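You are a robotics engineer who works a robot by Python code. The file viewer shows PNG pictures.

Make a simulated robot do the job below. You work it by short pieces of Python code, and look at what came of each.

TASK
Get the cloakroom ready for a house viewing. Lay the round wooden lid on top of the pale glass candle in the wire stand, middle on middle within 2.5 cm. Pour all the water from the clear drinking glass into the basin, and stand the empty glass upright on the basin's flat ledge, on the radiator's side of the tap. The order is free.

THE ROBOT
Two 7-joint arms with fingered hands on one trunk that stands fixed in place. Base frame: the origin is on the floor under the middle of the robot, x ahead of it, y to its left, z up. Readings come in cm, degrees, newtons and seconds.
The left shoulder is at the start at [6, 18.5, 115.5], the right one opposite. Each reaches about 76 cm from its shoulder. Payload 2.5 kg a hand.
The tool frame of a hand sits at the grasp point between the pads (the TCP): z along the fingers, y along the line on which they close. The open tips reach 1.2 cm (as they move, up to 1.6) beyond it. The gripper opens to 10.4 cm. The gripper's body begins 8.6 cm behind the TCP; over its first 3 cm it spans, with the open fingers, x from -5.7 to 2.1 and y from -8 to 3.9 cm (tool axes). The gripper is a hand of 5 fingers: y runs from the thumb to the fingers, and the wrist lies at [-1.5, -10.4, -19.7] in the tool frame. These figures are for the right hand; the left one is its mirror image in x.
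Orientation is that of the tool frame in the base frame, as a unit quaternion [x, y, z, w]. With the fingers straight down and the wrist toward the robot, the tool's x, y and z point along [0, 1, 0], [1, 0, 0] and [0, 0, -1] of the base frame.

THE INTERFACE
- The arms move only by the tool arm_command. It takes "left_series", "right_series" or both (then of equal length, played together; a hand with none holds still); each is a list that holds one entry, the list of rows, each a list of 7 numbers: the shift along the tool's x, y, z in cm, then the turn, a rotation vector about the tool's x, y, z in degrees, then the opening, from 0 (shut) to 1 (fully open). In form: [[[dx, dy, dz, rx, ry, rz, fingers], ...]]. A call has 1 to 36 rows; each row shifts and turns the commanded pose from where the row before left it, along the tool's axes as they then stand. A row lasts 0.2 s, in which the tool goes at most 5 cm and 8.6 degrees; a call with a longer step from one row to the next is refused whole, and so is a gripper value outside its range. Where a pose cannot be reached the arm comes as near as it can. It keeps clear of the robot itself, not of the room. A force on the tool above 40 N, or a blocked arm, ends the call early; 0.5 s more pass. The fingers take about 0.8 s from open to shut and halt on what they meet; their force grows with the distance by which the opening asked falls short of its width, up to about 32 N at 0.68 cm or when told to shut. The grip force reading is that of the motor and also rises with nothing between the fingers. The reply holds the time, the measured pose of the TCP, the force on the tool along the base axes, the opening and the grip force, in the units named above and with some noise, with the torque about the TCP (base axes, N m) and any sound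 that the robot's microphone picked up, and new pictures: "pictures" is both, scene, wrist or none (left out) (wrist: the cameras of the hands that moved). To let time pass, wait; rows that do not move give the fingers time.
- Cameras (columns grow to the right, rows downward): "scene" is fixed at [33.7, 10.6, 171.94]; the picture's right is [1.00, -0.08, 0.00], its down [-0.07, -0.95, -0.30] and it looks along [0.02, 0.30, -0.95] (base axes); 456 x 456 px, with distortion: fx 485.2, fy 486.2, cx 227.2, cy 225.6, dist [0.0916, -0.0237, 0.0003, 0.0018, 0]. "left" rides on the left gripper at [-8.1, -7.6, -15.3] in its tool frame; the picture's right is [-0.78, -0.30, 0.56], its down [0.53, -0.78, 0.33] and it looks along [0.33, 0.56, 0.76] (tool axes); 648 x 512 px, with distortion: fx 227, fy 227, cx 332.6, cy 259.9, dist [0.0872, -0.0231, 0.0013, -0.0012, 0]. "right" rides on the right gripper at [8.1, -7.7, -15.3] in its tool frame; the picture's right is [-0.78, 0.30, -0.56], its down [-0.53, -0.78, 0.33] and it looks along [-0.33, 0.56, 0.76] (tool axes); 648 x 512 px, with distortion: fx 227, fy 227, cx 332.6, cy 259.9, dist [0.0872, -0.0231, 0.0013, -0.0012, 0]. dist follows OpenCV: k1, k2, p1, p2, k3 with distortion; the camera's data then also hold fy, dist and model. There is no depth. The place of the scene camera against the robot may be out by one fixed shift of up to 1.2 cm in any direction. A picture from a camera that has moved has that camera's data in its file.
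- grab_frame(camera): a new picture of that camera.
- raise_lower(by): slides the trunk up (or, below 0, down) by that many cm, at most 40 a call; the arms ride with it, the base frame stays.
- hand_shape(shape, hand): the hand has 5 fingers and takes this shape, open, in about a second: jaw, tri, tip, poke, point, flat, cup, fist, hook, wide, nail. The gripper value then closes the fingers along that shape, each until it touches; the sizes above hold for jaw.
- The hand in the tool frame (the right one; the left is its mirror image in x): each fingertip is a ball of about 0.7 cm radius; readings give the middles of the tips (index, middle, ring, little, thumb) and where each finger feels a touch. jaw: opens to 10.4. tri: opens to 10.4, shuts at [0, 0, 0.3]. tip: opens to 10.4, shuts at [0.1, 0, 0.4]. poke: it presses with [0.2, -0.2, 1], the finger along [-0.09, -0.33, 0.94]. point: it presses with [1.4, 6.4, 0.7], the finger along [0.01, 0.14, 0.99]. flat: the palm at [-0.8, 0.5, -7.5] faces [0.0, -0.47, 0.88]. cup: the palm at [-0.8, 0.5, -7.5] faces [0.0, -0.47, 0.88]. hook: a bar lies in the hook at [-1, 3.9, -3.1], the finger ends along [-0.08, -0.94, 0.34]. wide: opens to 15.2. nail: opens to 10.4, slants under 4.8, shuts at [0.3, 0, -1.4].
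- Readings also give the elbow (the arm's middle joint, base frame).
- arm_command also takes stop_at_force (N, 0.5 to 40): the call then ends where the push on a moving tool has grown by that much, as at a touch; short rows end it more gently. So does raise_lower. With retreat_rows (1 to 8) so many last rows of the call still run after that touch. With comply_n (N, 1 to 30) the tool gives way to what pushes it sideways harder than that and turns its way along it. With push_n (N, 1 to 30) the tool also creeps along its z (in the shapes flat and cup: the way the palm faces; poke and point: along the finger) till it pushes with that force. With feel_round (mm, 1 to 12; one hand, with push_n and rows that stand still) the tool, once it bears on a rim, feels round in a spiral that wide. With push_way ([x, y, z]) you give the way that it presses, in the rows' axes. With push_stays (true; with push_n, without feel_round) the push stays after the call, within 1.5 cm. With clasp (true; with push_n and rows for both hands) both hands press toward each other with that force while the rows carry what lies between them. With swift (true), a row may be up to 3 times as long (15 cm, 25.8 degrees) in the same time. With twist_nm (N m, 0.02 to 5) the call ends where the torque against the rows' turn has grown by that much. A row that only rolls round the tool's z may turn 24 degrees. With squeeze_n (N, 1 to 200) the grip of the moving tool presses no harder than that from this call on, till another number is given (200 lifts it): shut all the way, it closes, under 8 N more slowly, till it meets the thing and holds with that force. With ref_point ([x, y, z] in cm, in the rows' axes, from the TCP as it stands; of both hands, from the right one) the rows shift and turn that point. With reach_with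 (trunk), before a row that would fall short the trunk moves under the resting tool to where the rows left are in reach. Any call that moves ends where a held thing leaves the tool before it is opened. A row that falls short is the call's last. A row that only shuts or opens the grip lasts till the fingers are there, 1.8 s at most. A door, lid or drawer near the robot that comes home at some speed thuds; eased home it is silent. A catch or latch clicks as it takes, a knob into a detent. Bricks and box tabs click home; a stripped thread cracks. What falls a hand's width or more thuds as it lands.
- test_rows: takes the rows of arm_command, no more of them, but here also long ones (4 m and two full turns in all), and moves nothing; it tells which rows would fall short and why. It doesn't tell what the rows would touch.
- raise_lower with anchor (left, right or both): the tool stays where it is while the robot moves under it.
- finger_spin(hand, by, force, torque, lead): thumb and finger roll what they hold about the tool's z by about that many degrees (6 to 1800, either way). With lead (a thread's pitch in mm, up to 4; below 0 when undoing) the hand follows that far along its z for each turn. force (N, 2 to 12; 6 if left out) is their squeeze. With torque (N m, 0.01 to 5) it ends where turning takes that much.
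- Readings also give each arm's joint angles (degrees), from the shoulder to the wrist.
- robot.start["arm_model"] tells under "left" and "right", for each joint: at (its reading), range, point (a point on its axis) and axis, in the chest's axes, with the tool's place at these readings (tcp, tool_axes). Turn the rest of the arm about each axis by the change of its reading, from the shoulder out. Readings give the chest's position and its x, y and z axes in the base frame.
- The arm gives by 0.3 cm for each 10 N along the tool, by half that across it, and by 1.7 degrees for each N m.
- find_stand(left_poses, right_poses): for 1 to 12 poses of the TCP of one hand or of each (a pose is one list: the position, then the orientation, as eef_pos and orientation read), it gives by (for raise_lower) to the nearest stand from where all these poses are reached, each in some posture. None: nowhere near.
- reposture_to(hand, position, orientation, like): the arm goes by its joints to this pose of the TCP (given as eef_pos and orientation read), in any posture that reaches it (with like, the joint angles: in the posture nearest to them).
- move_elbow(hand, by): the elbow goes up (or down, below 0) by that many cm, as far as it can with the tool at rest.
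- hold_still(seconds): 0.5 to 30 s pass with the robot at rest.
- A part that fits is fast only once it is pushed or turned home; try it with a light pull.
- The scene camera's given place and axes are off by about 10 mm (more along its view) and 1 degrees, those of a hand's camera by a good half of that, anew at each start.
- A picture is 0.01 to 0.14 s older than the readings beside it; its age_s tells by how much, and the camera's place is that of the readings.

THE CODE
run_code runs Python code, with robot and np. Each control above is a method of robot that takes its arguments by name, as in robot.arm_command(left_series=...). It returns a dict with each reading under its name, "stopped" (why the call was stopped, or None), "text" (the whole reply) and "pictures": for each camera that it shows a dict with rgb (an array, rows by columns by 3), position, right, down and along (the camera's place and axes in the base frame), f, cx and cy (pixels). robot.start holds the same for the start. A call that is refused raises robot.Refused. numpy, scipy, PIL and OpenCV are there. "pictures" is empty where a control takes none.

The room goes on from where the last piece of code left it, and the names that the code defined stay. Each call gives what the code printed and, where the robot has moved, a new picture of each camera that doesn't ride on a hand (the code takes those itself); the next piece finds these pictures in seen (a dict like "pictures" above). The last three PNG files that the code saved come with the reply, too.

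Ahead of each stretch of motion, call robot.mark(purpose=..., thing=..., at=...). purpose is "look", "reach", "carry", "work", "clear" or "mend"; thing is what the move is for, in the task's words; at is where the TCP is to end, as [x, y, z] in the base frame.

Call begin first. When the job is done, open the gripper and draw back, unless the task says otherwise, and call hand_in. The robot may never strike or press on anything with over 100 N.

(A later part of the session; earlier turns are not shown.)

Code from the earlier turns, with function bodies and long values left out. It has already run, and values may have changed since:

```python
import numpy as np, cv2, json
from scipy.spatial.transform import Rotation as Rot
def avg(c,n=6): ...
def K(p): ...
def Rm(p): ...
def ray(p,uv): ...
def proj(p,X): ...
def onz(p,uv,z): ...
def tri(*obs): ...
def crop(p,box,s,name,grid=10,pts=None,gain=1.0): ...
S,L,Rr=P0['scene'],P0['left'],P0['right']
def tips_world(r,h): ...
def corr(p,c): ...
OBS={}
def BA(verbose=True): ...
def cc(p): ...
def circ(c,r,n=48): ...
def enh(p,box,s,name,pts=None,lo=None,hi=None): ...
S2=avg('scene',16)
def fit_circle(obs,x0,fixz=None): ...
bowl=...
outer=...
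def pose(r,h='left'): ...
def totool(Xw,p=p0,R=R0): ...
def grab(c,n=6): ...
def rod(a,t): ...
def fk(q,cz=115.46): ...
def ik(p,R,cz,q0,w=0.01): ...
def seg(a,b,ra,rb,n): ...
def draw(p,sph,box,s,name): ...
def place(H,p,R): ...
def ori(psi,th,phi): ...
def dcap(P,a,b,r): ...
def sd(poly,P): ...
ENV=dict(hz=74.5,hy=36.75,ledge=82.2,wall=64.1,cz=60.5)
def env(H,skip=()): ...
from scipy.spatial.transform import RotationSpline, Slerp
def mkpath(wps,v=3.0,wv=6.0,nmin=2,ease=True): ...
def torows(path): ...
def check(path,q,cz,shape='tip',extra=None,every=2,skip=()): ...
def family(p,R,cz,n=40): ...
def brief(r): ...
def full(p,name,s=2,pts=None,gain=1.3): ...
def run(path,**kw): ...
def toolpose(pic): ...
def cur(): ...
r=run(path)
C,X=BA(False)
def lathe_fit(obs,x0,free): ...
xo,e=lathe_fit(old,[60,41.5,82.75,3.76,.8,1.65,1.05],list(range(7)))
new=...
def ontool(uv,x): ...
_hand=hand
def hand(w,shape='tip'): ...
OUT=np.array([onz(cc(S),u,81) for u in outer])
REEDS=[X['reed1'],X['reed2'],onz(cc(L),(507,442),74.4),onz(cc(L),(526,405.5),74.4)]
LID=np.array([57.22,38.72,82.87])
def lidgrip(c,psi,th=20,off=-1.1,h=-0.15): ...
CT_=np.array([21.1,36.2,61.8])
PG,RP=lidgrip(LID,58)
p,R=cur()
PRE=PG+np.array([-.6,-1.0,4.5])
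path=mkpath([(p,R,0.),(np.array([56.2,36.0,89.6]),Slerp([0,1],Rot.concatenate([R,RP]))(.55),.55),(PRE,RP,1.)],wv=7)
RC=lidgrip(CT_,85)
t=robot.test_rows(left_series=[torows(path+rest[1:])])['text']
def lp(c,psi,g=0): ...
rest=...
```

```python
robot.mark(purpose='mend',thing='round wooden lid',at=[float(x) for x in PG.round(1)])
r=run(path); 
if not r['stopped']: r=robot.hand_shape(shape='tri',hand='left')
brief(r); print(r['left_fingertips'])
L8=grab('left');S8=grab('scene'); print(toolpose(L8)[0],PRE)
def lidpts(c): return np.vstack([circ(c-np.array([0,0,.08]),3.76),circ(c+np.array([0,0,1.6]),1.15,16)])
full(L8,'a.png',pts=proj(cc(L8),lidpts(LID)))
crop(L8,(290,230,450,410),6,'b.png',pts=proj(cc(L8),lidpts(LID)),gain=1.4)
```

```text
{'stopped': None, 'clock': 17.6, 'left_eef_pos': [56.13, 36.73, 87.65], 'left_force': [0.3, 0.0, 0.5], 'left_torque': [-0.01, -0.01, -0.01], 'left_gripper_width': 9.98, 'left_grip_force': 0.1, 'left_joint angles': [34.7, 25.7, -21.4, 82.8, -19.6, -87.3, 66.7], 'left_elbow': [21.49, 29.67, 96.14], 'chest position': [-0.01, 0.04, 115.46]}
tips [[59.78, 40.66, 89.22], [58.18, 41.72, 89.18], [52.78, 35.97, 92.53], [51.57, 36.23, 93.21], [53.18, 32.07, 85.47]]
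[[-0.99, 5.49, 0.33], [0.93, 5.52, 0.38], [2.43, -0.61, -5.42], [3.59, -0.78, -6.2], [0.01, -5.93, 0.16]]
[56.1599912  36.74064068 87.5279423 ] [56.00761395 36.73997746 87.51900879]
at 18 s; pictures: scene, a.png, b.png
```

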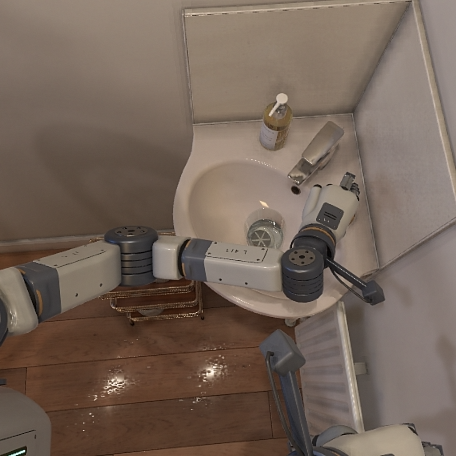

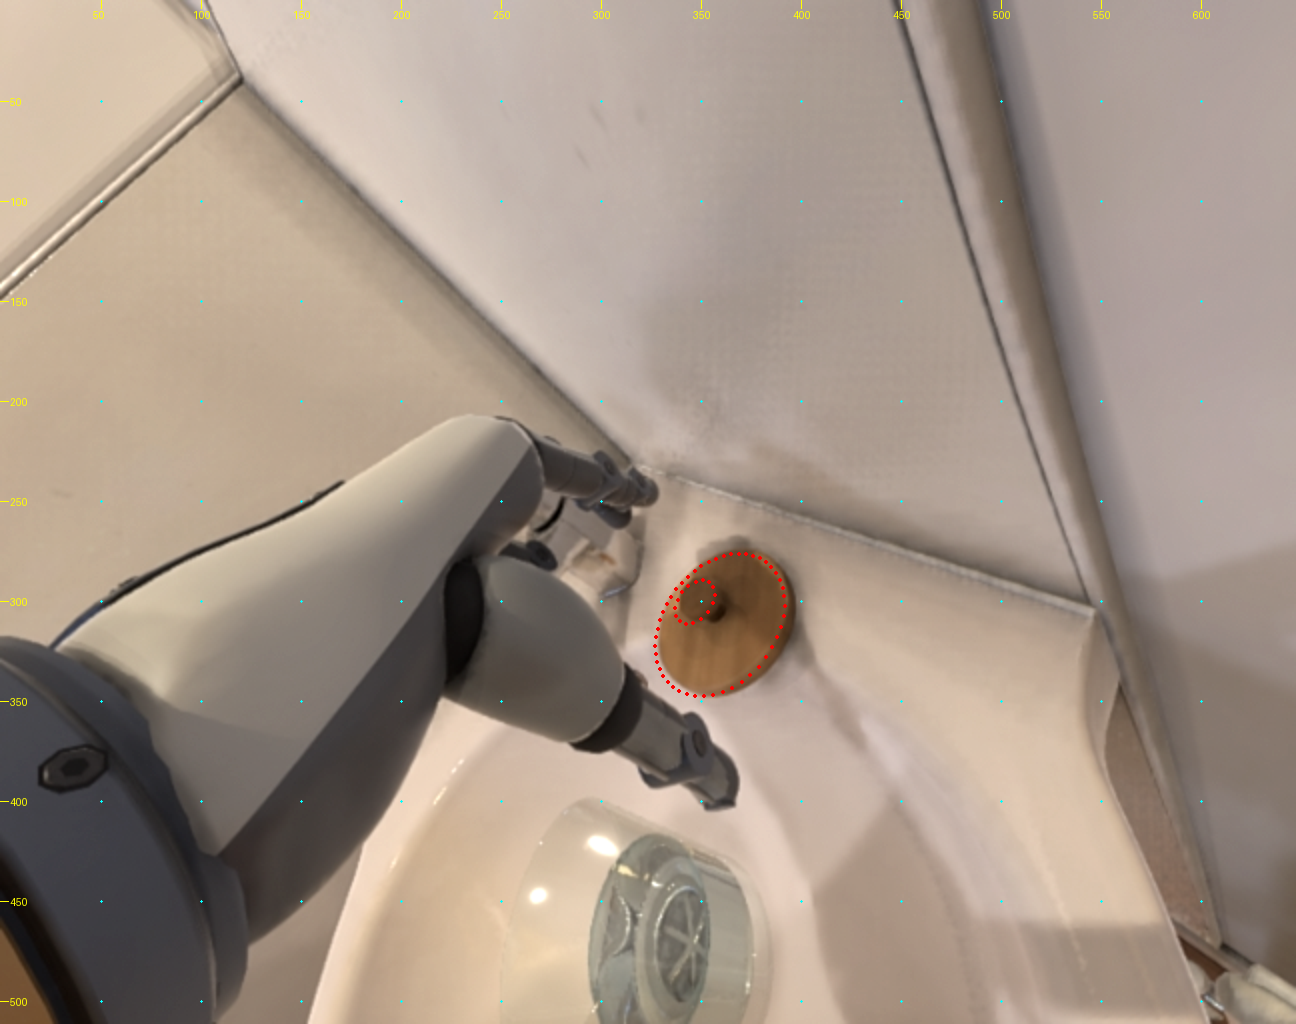

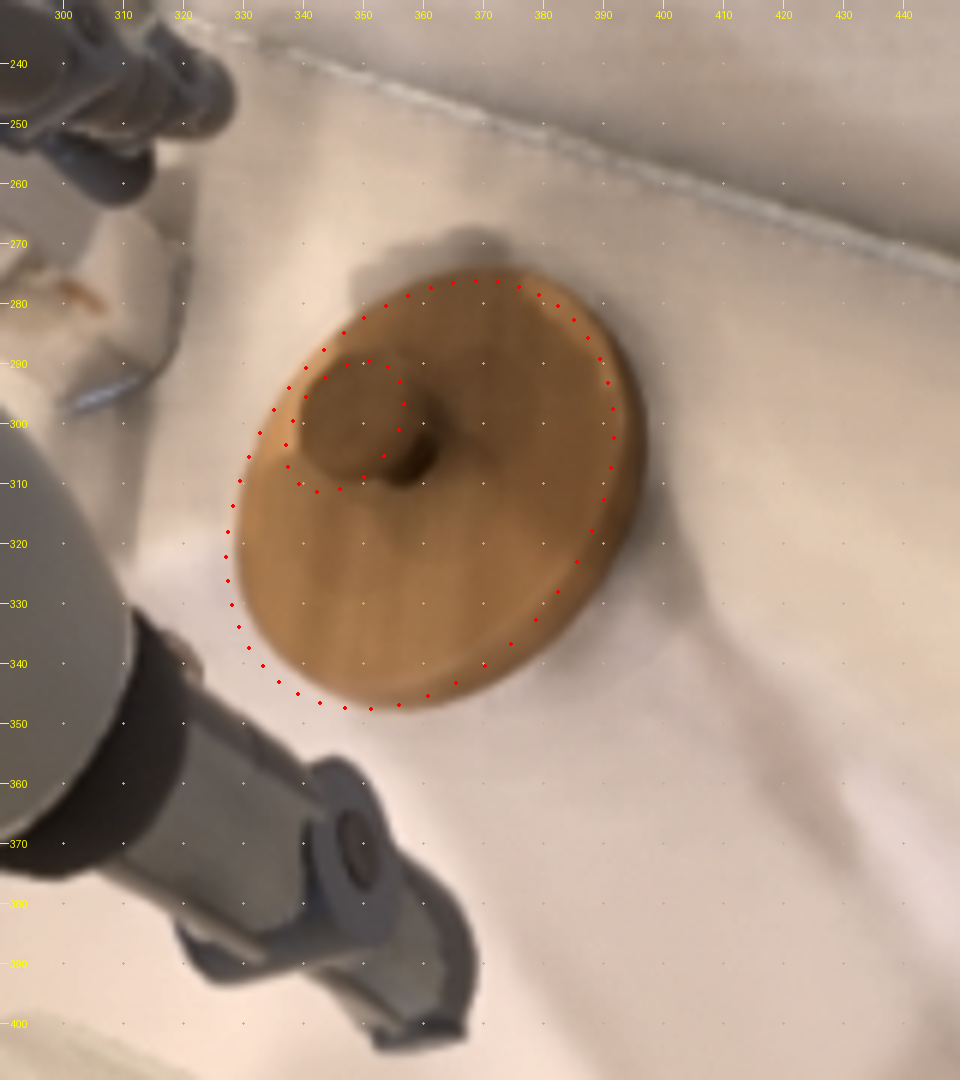

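```python
n8=[(L8,{'top':[(328.8,321),(333,303),(346,285),(361,275.5),(373,274),(334,337)],'bot':[(394.5,289),(397.5,303),(392,324),(378,340.5),(356,348)]})]
x0=xo.copy(); x0[:3]=LID
print(lathe_fit(n8,x0,[0,1]),lathe_fit(n8,x0,[0,1,2]),lathe_fit(n8+new,x0,[0,1,2]))
LID=np.array([57.38,38.8,82.87])
PG,RP=lidgrip(LID,58,off=-1.15,h=-0.15)
p,R=cur()
path=mkpath([(p,R,1.),(PG+[-.1,-.1,2.0],RP,.78),(PG,RP,.72)],v=1.3)
r=run(path,stop_at_force=3); brief(r); print(r['left_fingertips'],PG)
L9=grab('left'); print(toolpose(L9)[0])
crop(L9,(260,220,420,400),6,'b.png',pts=proj(cc(L9),lidpts(LID)),gain=1.7)
```

```text
(array([57.52, 38.71, 82.87,  3.76,  0.83,  1.58,  1.25]), np.float64(0.19)) (array([57.51, 38.64, 82.95,  3.76,  0.83,  1.58,  1.25]), np.float64(0.18)) (array([57.45, 38.9 , 82.68,  3.76,  0.83,  1.58,  1.25]), np.float64(0.61))
{'stopped': None, 'clock': 20.0, 'left_eef_pos': [56.6, 37.72, 83.2], 'left_force': [-0.5, -0.4, -1.0], 'left_torque': [0.01, 0.02, -0.02], 'left_gripper_width': 7.59, 'left_grip_force': 0.1, 'left_joint angles': [32.8, 24.7, -21.7, 75.1, -21.4, -79.4, 71.2], 'left_elbow': [21.13, 29.18, 95.63], 'chest position': [-0.01, 0.04, 115.46]}
tips [[59.58, 40.86, 84.35], [58.13, 41.86, 84.39], [53.25, 36.96, 88.08], [52.04, 37.22, 88.76], [54.35, 34.22, 81.35]]
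["left joints allow a turn about the tool's z of: [130.0, -50.0]"]
[[-0.85, 4.39, 0.37], [0.91, 4.46, 0.36], [2.43, -0.61, -5.42], [3.59, -0.78, -6.2], [0.04, -4.54, 0.31]] [56.74111799 37.77757506 83.01900879]
[56.60327817 37.83986359 83.08494878]
at 20 s; pictures: scene, b.png
```

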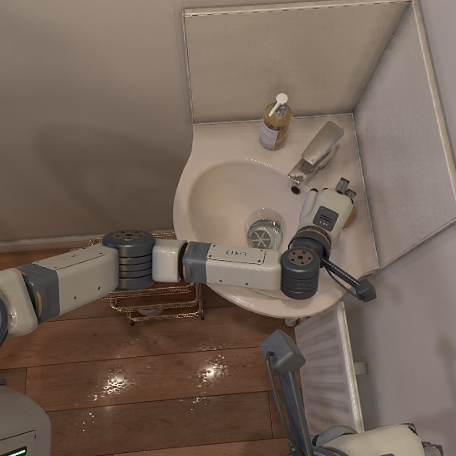

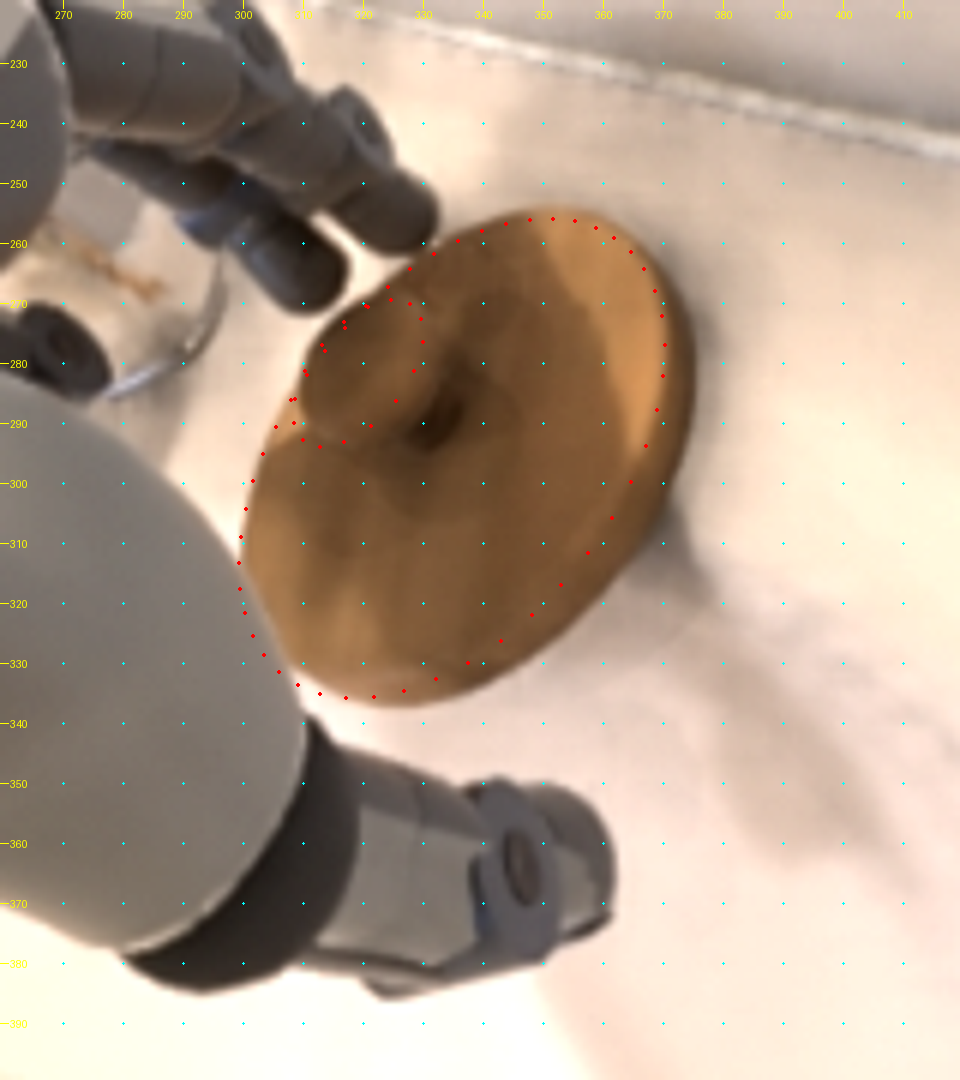

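```python
r=robot.arm_command(left_series=[[[0,0,0,0,0,0,0.],[0,0,0,0,0,0,0.]]],squeeze_n=8); brief(r); print(r['left_fingertips'])
L10=grab('left'); print(toolpose(L10)[0])
crop(L10,(260,220,420,400),6,'b.png',pts=proj(cc(L10),lidpts(LID)),gain=1.7)
```

```text
{'stopped': None, 'clock': 22.1, 'left_eef_pos': [56.6, 37.73, 83.24], 'left_force': [0.6, 0.2, 0.9], 'left_torque': [0.05, 0.03, -0.01], 'left_gripper_width': 4.18, 'left_grip_force': 8.0, 'left_joint angles': [32.8, 24.7, -21.7, 75.1, -21.5, -79.4, 71.2], 'left_elbow': [21.13, 29.18, 95.63], 'chest position': [-0.03, 0.03, 115.47]}
tips [[58.71, 39.34, 83.7], [57.15, 40.26, 83.66], [53.05, 36.77, 88.42], [52.03, 37.14, 88.94], [54.93, 35.16, 81.81]]
['left_mean force: [0.17, 0.33, 0.49]', 'left_touch: [[-0.7, 2.28, -0.07], [0.84, 2.17, 0.64], -, -, [-0.1, -2.93, 0.32]]', "left joints allow a turn about the tool's z of: [130.0, -50.0]"]
[[-0.93, 2.49, 0.42], [0.88, 2.43, 0.44], [2.51, -0.76, -5.79], [3.57, -0.8, -6.35], [0.04, -3.37, 0.29]]
[56.60977428 37.85342468 83.13190465]
at 22 s; pictures: scene, b.png
```

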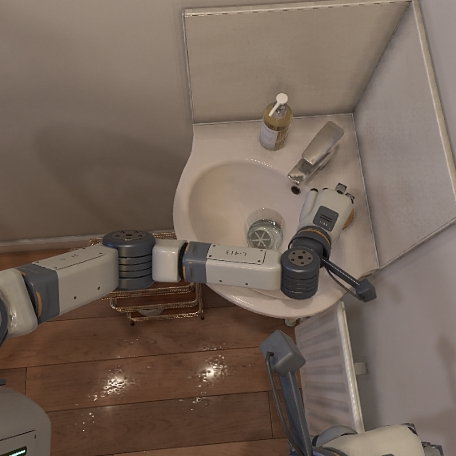

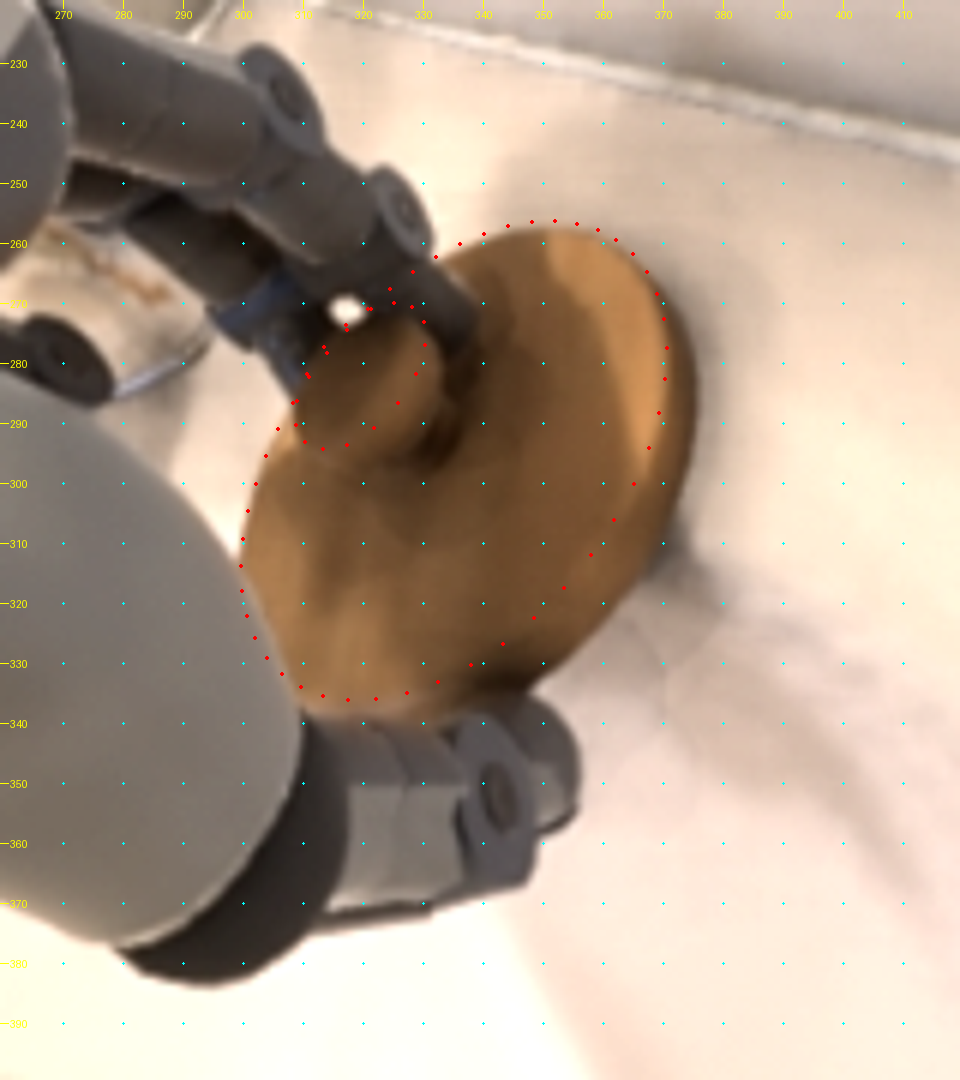

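```python
robot.mark(purpose='carry',thing='round wooden lid',at=[21.0,35.0,62.0])
p,R=cur()
r=run(mkpath([(p,R,0),(p+[0,0,2.5],R,0)],v=1.0)); brief(r); print(r['left_fingertips'])
L11=grab('left',3)
import time; time.sleep(1.0)
L12=grab('left',3)
p11,R11=toolpose(L11); print(p11)
crop(L11,(260,220,420,400),6,'a.png',pts=proj(cc(L11),lidpts(LID+p11-p)),gain=1.7)
crop(L12,(260,220,420,400),6,'b.png',pts=proj(cc(L12),lidpts(LID+p11-p)),gain=1.7)
```

```text
{'stopped': None, 'clock': 23.3, 'left_eef_pos': [56.7, 37.78, 85.63], 'left_force': [0.2, 0.0, -0.2], 'left_torque': [-0.03, -0.03, -0.02], 'left_gripper_width': 3.98, 'left_grip_force': 8.1, 'left_joint angles': [34.1, 25.3, -20.7, 78.3, -20.3, -82.7, 68.1], 'left_elbow': [21.56, 29.43, 96.13], 'chest position': [-0.01, 0.04, 115.46]}
tips [[58.71, 39.35, 86.08], [57.2, 40.26, 85.99], [53.14, 36.78, 91.53], [52.01, 37.27, 92.02], [54.95, 35.05, 84.12]]
['left_touch: [[-0.61, 2.2, -0.05], [0.5, 2.12, 0.61], -, -, [0.1, -2.97, 0.47]]', "left joints allow a turn about the tool's z of: [130.0, -60.0]"]
[[-0.87, 2.41, 0.4], [0.89, 2.35, 0.47], [2.5, -0.56, -6.48], [3.72, -0.56, -7.0], [0.03, -3.56, 0.31]]
[56.58057264 37.83022656 85.59548743]
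at 23 s; pictures: scene, a.png, b.png
```

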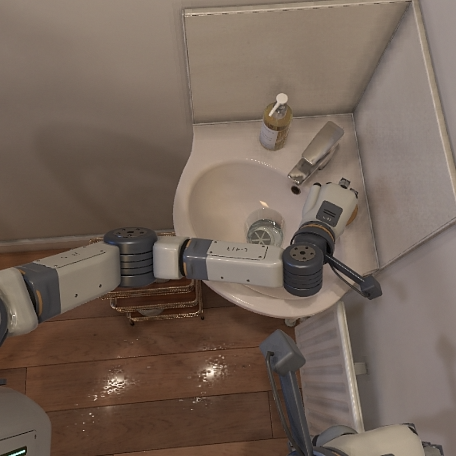

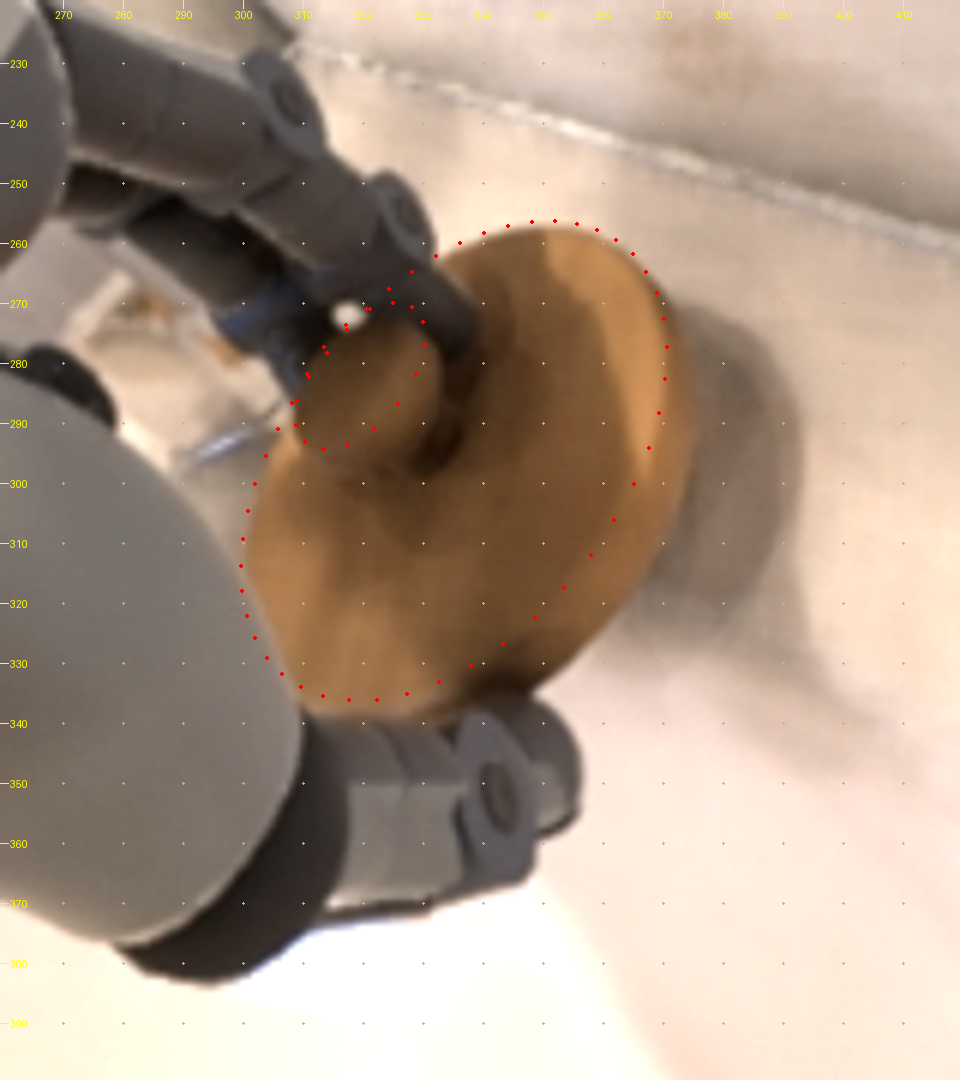

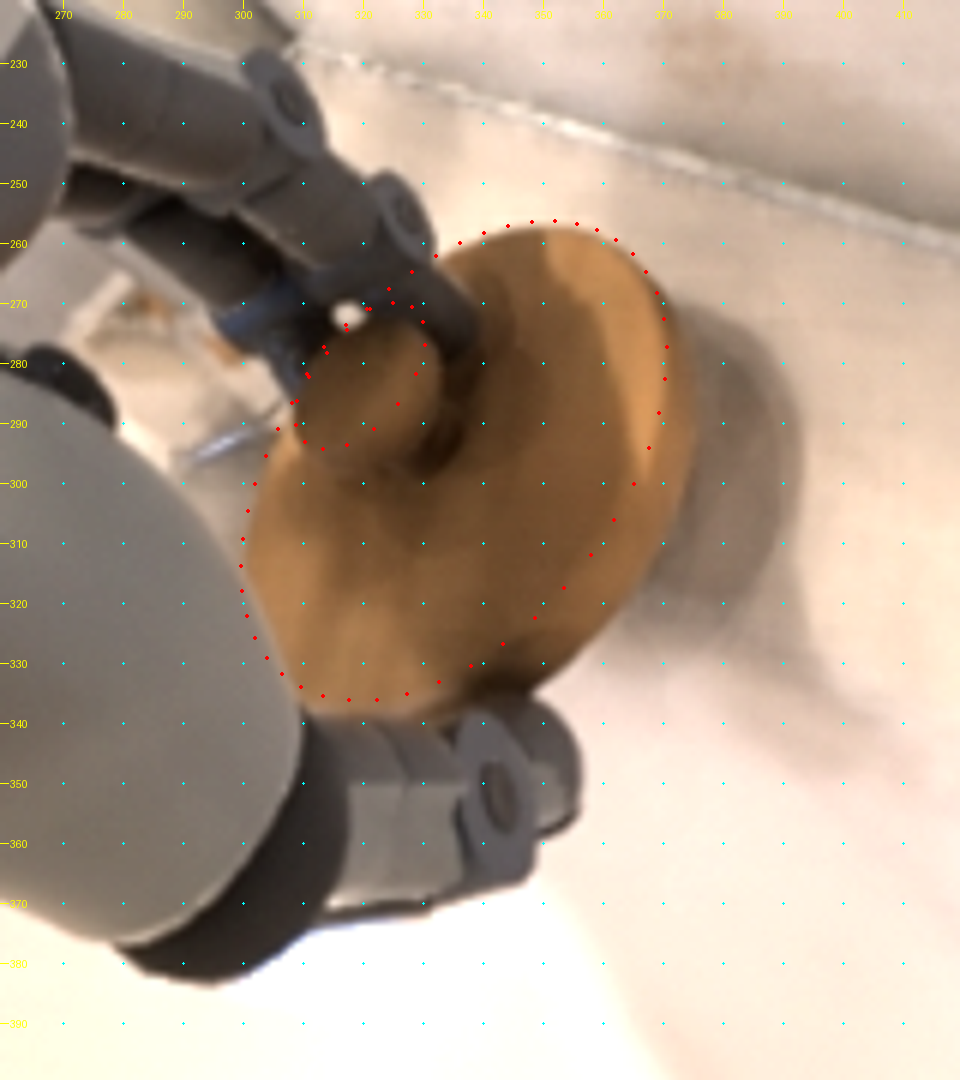

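```python
h12=[(L12,{'top':[(300.5,310),(304,296),(336,261),(350,257),(362,260)],'bot':[(372.5,271),(375.5,285),(371,306),(362,321),(349,334)]})]
x0=xo.copy(); x0[:3]=LID+p11-p
fa=lathe_fit(h12,x0,[0,1]); fb=lathe_fit(h12,x0,[0,1,2]); print(fa,fb,x0)
LT=R11.inv().apply(fa[0][:3]-p11); print('lid in tool',LT)
def lp(c,psi,g=0):
    R=ori(psi,20,0); return (np.array(c,float)-R.apply(LT),R,g)
lidS=np.array([np.r_[LT+ori(0,20,0).inv().apply([3.35*np.cos(a),3.35*np.sin(a),-.4]),.45] for a in np.linspace(0,2*np.pi,20,endpoint=False)])
p,R=cur()
wp=[(p,R,0),lp((52,36,88.5),60),lp((38,33.5,88.5),72),lp((26,33,87.5),82),lp((22.3,31.5,81),85)]
path=mkpath(wp,v=3.0)
HW=lambda path:[(a,b,.46) for a,b,c in path]
q=check(HW(path),np.array(r['left_joint angles']),115.5,'tri',lidS)
nxt=[lp((22.3,30.5,77),85),lp((22,30.5,69),85),lp((21.5,31.5,64.5),85),lp(CT_,85)]
print(len(path),robot.test_rows(left_series=[torows(path+nxt)])['text'])
```

```text
(array([57.28, 38.64, 85.33,  3.76,  0.83,  1.58,  1.25]), np.float64(0.32)) (array([57.27, 38.63, 85.35,  3.76,  0.83,  1.58,  1.25]), np.float64(0.31)) [57.35079836 38.77680188 85.33358278  3.76        0.83        1.58
  1.25      ]
lid in tool [-0.1662119   0.90173249  0.61210077]
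0 [56.6 37.8 85.6] ik 0.0 [ 34  25 -21  78 -20 -82  68] elb [21. 29. 96.] {'wall': (2.9, 108), 'basin': (2.4, 104), 'tap': (2.8, 33)}
2 [55.3 37.  86.7] ik 0.0 [ 32  26 -20  84 -20 -87  67] elb [21. 30. 96.] {'basin': (3.3, 104), 'tap': (3.1, 95)}
4 [51.2 35.1 88.8] ik 0.0 [ 27  27 -19  98 -21 -97  66] elb [19. 30. 95.] {'tap': (2.1, 94)}
6 [45.6 33.7 88.8] ik 0.0 [  19   27  -19  111  -25 -108   68] elb [16. 30. 93.] {'tap': (3.8, 91)}
8 [39.6 32.7 88.8] ik 0.0 [  10   20  -14  122  -39 -113   63] elb [12. 27. 91.] {}
10 [33.4 32.3 88.7] ik 0.0 [  -1   11  -10  133  -52 -113   58] elb [ 7. 23. 89.] {}
12 [27.3 32.1 88.1] ik 0.0 [ -13    7  -10  141  -59 -113   59] elb [ 2. 21. 89.] {}
14 [23.6 31.4 85.6] ik 0.1 [ -23    6  -12  142  -62 -111   69] elb [-3. 21. 90.] {'basin': (2.6, 108)}
16 [22.2 30.6 81.8] ik 0.0 [ -29    5  -14  137  -62 -106   80] elb [-5. 20. 91.] {'basin': (2.2, 108)}
17 [22.  30.5 81.3] ik 0.0 [ -30    5  -14  136  -62 -106   81] elb [-6. 20. 91.] {'basin': (2.3, 108)}
18 every row is in reach
left fingertips at the last pose, as now bent (base frame): [[22.0, 37.5, 62.6], [20.2, 37.6, 62.6], [18.2, 32.8, 68.1], [17.0, 32.6, 68.5], [20.6, 32.1, 60.7]]
at 23 s; pictures: scene
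```

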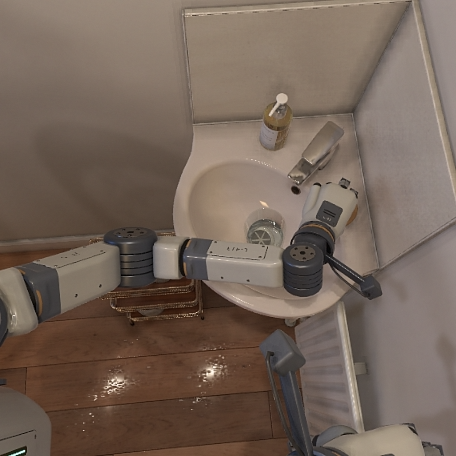

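```python
wp=[(p,R,0),lp((52.5,35,87.8),60),lp((38,33.3,87.8),72),lp((26,32.8,87),82),lp((22.2,31.3,80.5),85)]
path=mkpath(wp,v=3.0)
t=robot.test_rows(left_series=[torows(path+nxt)])['text']; print(t)
if t.startswith('every'):
    r=run(path); brief(r)
    L13=grab('left');S13=grab('scene'); print(toolpose(L13)[0],path[-1][0])
    spts=np.vstack([circ((21.2,36.35,61),3.56),X['hndR'],X['hndL'],X['hndEnd'],REEDS])
    full(L13,'a.png',pts=proj(cc(L13),spts),gain=1.6)
```

```text
every row is in reach
left fingertips at the last pose, as now bent (base frame): [[22.0, 37.5, 62.6], [20.2, 37.5, 62.5], [18.2, 32.7, 68.1], [17.0, 32.6, 68.5], [20.6, 32.0, 60.6]]
{'stopped': None, 'clock': 27.2, 'left_eef_pos': [22.05, 30.33, 80.8], 'left_force': [-0.1, -0.1, -0.4], 'left_torque': [0.01, 0.0, -0.01], 'left_gripper_width': 3.9, 'left_grip_force': 8.0, 'left_joint angles': [-30.6, 4.0, -14.0, 135.1, -62.9, -104.4, 81.6], 'left_elbow': [-5.98, 19.64, 91.21], 'chest position': [-0.01, 0.04, 115.42]}
tips [[23.14, 32.64, 81.25], [21.38, 32.77, 81.17], [19.32, 27.83, 86.7], [18.17, 27.74, 87.31], [21.8, 27.24, 79.4]]
['left_touch: [[-0.75, 2.3, -0.05], [0.52, 2.23, 0.56], -, -, [0.03, -2.91, 0.43]]', "left joints allow a turn about the tool's z of: [30.0, 0.0]"]
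[21.99110789 30.37627251 80.67453171] [21.94232293 30.26180523 80.7667759 ]
at 27 s; pictures: scene, a.png
```

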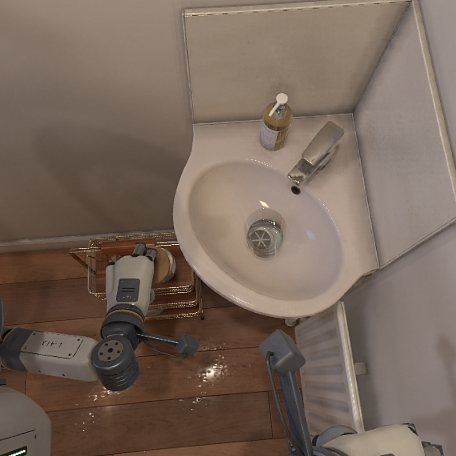

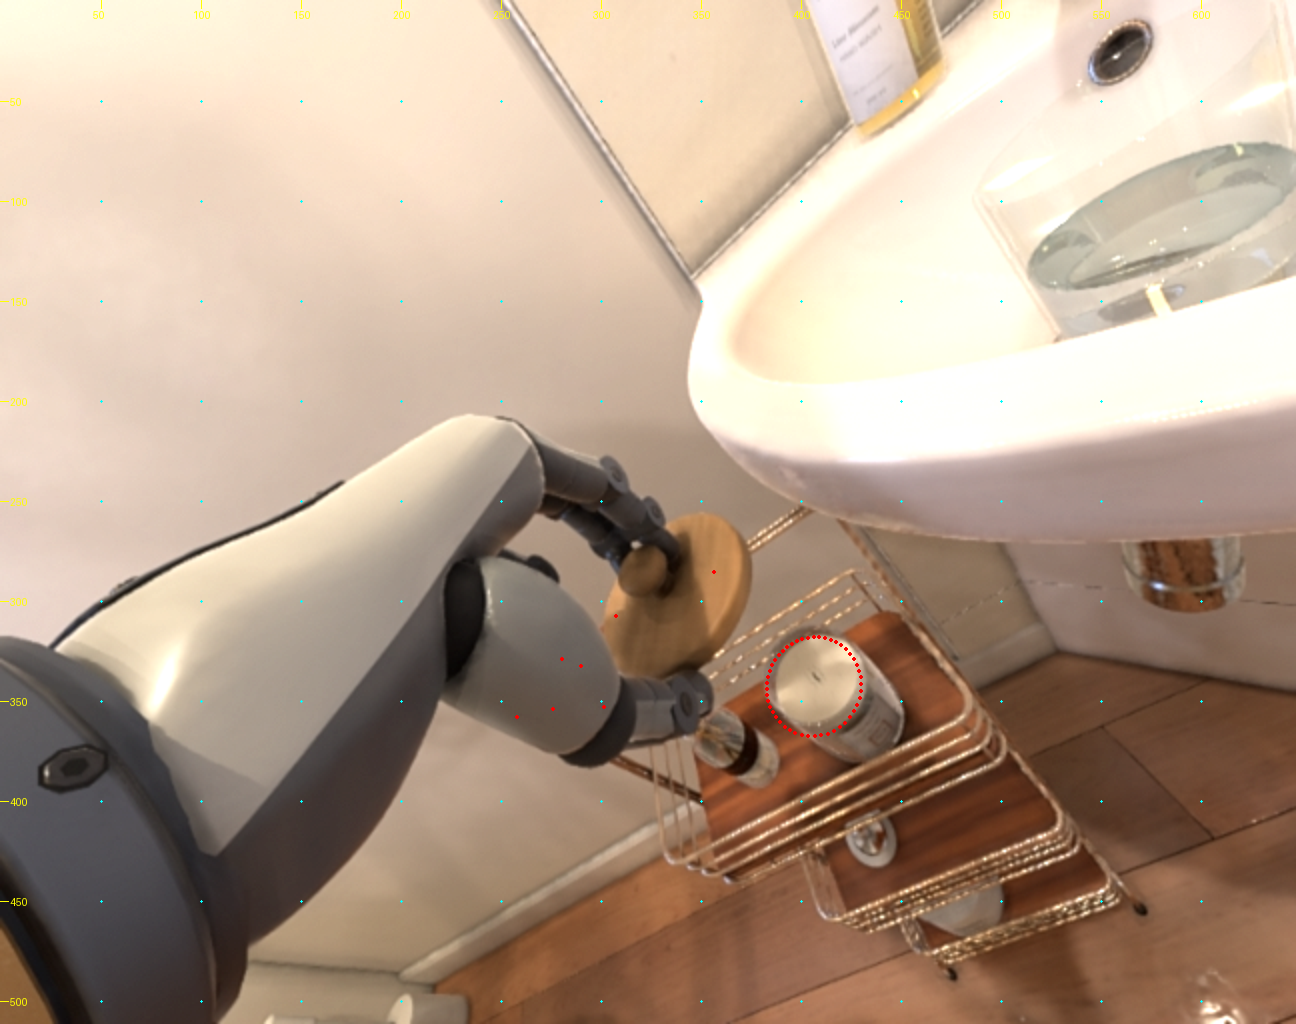

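```python
crop(L13,(360,240,500,400),7,'a.png',gain=1.4)
crop(L13,(440,400,600,505),7,'b.png',gain=1.5)
crop(S2,(130,235,190,295),16,'c.png',gain=1.3)
```

```text
at 27 s; pictures: a.png, b.png, c.png
```

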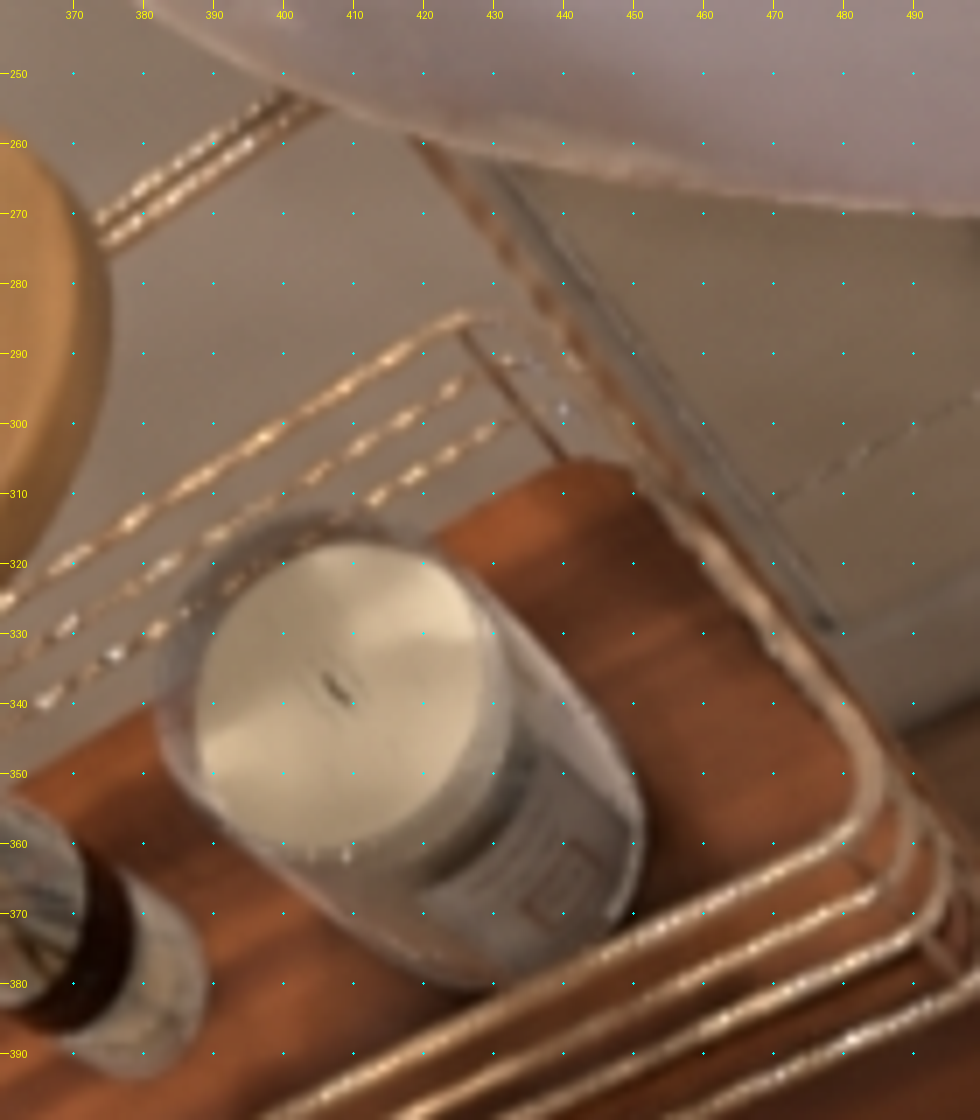

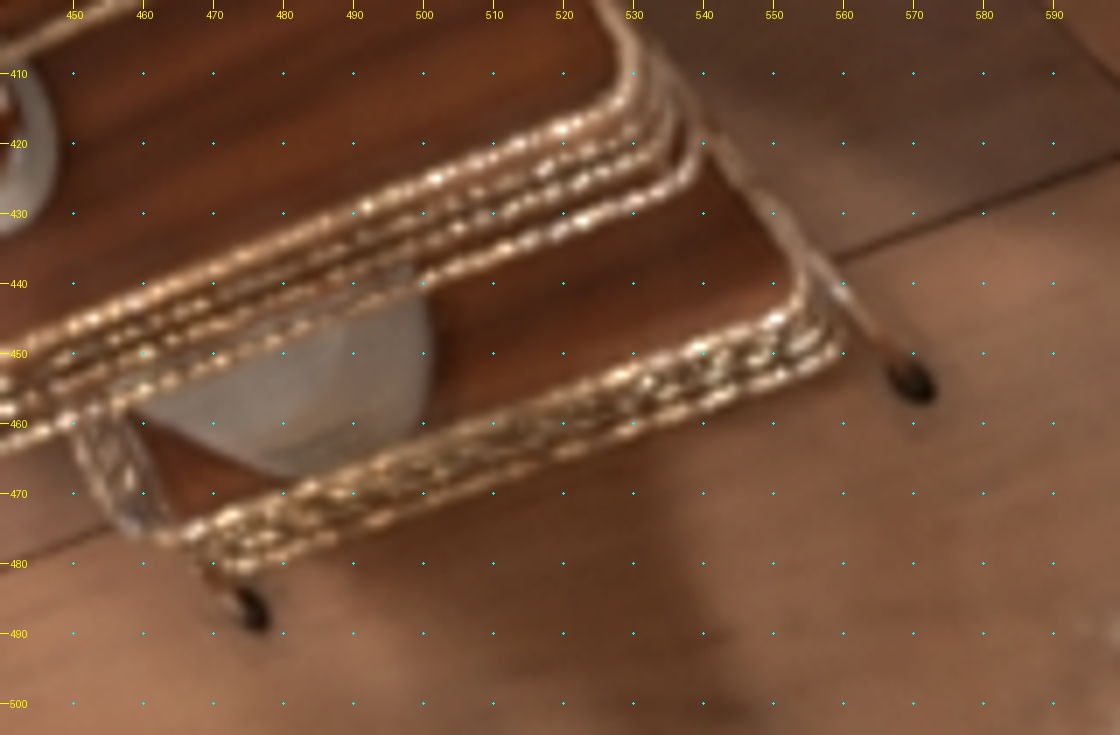

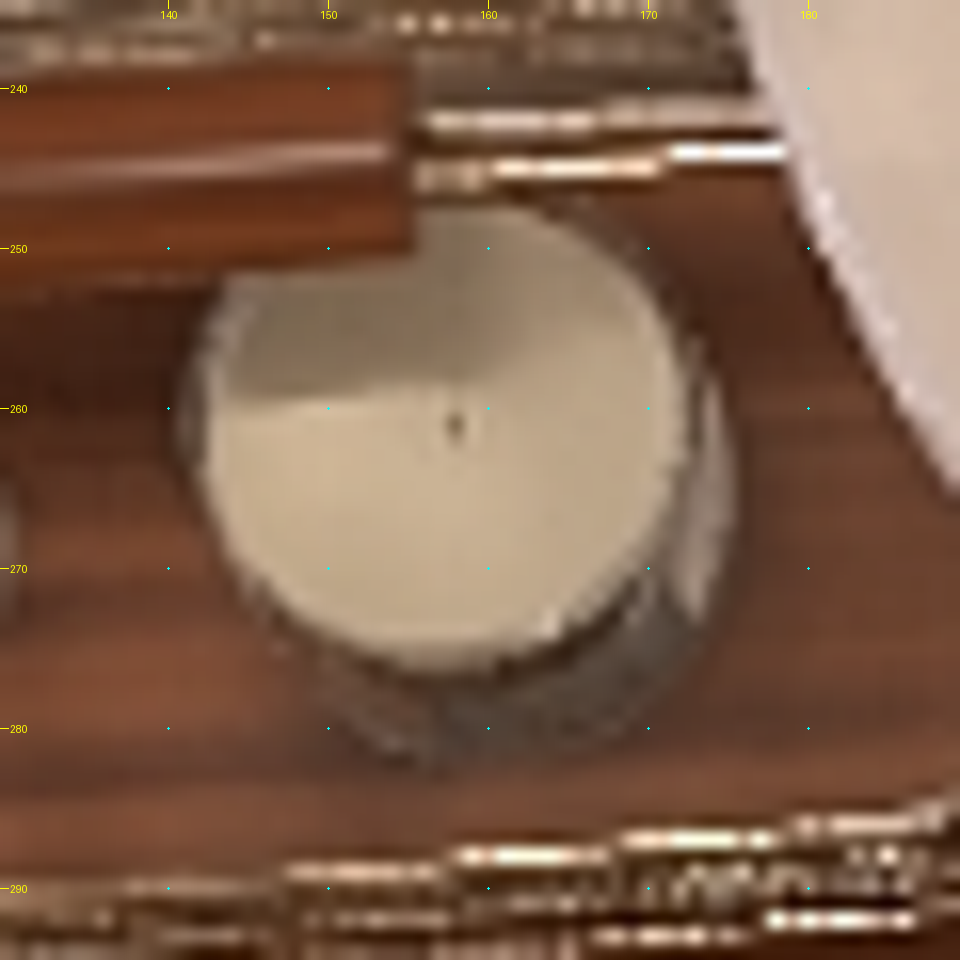

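```python
OBS['footA']+=[(L13,(475.5,486.5))]; OBS['footB']+=[(L13,(569.7,454.3))]
OBS['candle']=[(S,(157.3,261)),(L,(480.5,362)),(L13,(408.2,338.8))]
OBS['overflow']+=[(L13,(559.5,25.5))]
OBS['ledge_end']+=[(L8,(546.5,305))]
C,X=BA(False); print(C.round(2)); 
for k in ['footA','footB','candle','hndR','hndL','hndEnd','reed1','reed2','ledge_end','overflow','drain','knobtop']: print(k,X[k].round(2),[ (proj(cc(p_),X[k])[0]-uv).round(1).tolist() for p_,uv in OBS[k]])
print('wax',fit_circle([(cc(S),[(142.3,262),(146,271.5),(157,275),(167,271),(172,260),(168.5,250.5),(160,247)]),(cc(L13),[(387.3,341),(391,328),(400,319.5),(411,317),(423,321.5),(428.5,334),(424,349),(413,358.5),(402,360.5),(391,354)])],[21,36,60,3.2]))
print('rim',fit_circle([(cc(S),[(140.3,260),(142,268),(165,246.3),(170,250.5)]),(cc(L13),[(381.7,336),(385,324.5),(394,315.5),(406,312.3),(419,315.5),(383.5,347)]),(cc(L),[(474,343),(488,347.5),(497.5,356.5),(499.8,366),(494.5,376.5)])],[21,36,61,3.6]))
for uv in [(375,272.3),(400,256)]:
    o,d=ray(cc(L13),uv); print('wire at y=',[ (o+d*(y-o[1])/d[1]).round(2) for y in (36.7,)])
print('wire from above',onz(cc(S),(165,243.3),74.7),onz(cc(L),(458,340),74.7))
print('rail',tri((cc(S),(191,284.5)),(cc(L13),(483.5,354))))
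```

```text
[[ 0.15 -1.1   0.55 -0.43  0.72  2.7 ]
 [ 0.17  0.2   0.47  0.22  0.09  0.66]
 [ 0.41  0.03  0.18 -0.61 -0.35 -0.34]]
footA [ 5.96 30.06  0.67] [[0.3, -0.0], [-0.0, 0.2], [-0.0, -0.0]]
footB [29.69 30.05  0.69] [[0.1, 0.1], [0.3, 0.6], [-0.0, -0.3]]
candle [21.56 36.56 60.95] [[-0.1, -0.0], [-1.8, -1.1], [-0.7, 1.2]]
hndR [22.7  36.75 74.47] [[0.0, 0.2], [-0.1, 0.1]]
hndL [12.   36.79 74.45] [[0.5, -0.5], [0.4, 0.1]]
hndEnd [ 5.59 36.88 73.75] [[-1.0, 0.2], [-0.2, -0.3]]
reed1 [ 8.99 35.65 73.73] [[-0.6, 0.2], [-0.2, -0.2]]
reed2 [15.14 38.83 74.29] [[0.3, -0.2], [0.2, 0.1]]
ledge_end [64.01 27.42 82.4 ] [[0.3, 0.1], [-0.5, 0.5], [1.0, -0.4], [1.3, -0.6], [0.2, -1.1], [-0.3, 0.6], [-0.6, -0.5]]
overflow [51.18 44.54 79.75] [[-0.0, 0.1], [-0.1, 0.1], [1.5, 0.3], [0.0, -0.6], [-0.9, 0.9], [0.2, 0.1]]
drain [44.07 36.33 74.09] [[0.5, 0.6], [2.3, 0.7], [-0.3, -1.1]]
knobtop [60.12 41.49 84.62] [[-0.3, 0.2], [-0.4, 0.3], [0.2, -0.5], [1.4, 0.0], [-0.3, -0.2], [0.0, 0.1]]
wax (array([21.72, 36.46, 61.69,  3.18]), np.float64(0.33))
rim (array([21.65, 36.41, 62.31,  3.67]), np.float64(0.25))
wire at y= [array([24.99, 36.7 , 74.91])]
wire at y= [array([28.18, 36.7 , 74.79])]
wire from above [24.71331398 36.78949482 74.7       ] [25.40987791 36.80033362 74.7       ]
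rail (array([28.8 , 30.56, 61.47]), [0.14, 0.14])
at 27 s; pictures: none, as the robot has not moved
```

```python
ENV.update(hz=74.85,hy=36.78)
REEDS=[X['reed1'],X['reed2'],onz(cc(L),(507,442),74.4),onz(cc(L),(526,405.5),74.4)]
p,R=cur()
path=mkpath([(p,R,0),lp((22.1,30.3,76),85),lp((21.9,30.3,69),85),lp((21.7,31.0,65.6),85)],v=2.4)
q=check(HW(path),np.array(r['left_joint angles']),115.5,'tri',lidS,every=1)
t=robot.test_rows(left_series=[torows(path)])['text']; print(t)
if t.startswith('every'):
    r=run(path); brief(r)
    L14=grab('left');S14=grab('scene');R14=grab('right'); print(toolpose(L14)[0],path[-1][0])
    spts=np.vstack([circ((21.65,36.41,62.3),3.67),X['hndR'],X['hndL'],X['hndEnd'],REEDS])
    full(L14,'a.png',pts=proj(cc(L14),spts),gain=1.5)
    crop(L14,(270,130,470,380),5,'b.png',gain=1.5)
```

```text
0 [22.  30.4 80.7] ik 0.0 [ -30    4  -14  134  -62 -104   82] elb [-6. 20. 91.] {'basin': (2.4, 108), 'handle': (3.9, 92)}
1 [22.  30.1 80. ] ik 0.0 [ -31    4  -14  133  -63 -103   83] elb [-6. 20. 91.] {'basin': (2.6, 108), 'handle': (3.3, 92)}
2 [21.9 29.5 78. ] ik 0.0 [ -31    3  -15  129  -63 -101   88] elb [-6. 19. 91.] {'basin': (2.9, 108), 'handle': (2.2, 91)}
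3 [21.8 29.3 75.7] ik 0.0 [-31   3 -15 124 -62 -99  93] elb [-6. 19. 91.] {'basin': (3.1, 108), 'handle': (1.5, 91)}
4 [21.8 29.3 73.3] ik 0.0 [-31   3 -14 118 -61 -96  97] elb [-6. 19. 91.] {'basin': (3.1, 108), 'handle': (2.1, 16)}
5 [21.7 29.3 70.9] ik 0.0 [-30   3 -14 113 -61 -94 101] elb [-6. 19. 91.] {'basin': (3.2, 108), 'handle': (2.0, 16)}
6 [21.6 29.3 68.6] ik 0.0 [-29   3 -14 107 -60 -91 105] elb [-6. 19. 91.] {'basin': (3.2, 108), 'handle': (2.2, 13)}
7 [21.5 29.8 66.6] ik 0.0 [-28   3 -13 102 -60 -88 109] elb [-5. 19. 91.] {'basin': (3.1, 108), 'handle': (2.7, 13)}
8 [21.4 30.  65.9] ik 0.0 [-28   3 -13 100 -59 -87 110] elb [-5. 19. 91.] {'basin': (3.1, 108), 'handle': (3.0, 13)}
every row is in reach
left fingertips at the last pose, as now bent (base frame): [[22.6, 32.1, 66.5], [20.8, 32.2, 66.4], [18.8, 27.4, 71.9], [17.5, 27.2, 72.5], [21.3, 26.8, 64.6]]
{'stopped': None, 'clock': 29.1, 'left_eef_pos': [21.48, 29.94, 65.83], 'left_force': [0.6, 0.3, -0.6], 'left_torque': [0.0, -0.01, -0.01], 'left_gripper_width': 3.9, 'left_grip_force': 8.4, 'left_joint angles': [-26.0, 9.3, -18.9, 100.1, -54.2, -93.4, 113.7], 'left_elbow': [-3.94, 22.26, 90.77], 'chest position': [-0.01, 0.05, 115.45]}
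tips [[22.55, 32.26, 66.29], [20.79, 32.37, 66.19], [18.73, 27.4, 71.71], [17.57, 27.31, 72.31], [21.27, 26.85, 64.43]]
['left_touch: [[-0.75, 2.32, -0.02], [0.43, 2.2, 0.59], -, -, [0.03, -2.9, 0.48]]', "left joints allow a turn about the tool's z of: [140.0, -40.0]"]
[21.56781915 29.94072588 65.95916121] [21.44232293 29.96180523 65.8667759 ]
at 29 s; pictures: scene, a.png, b.png
```

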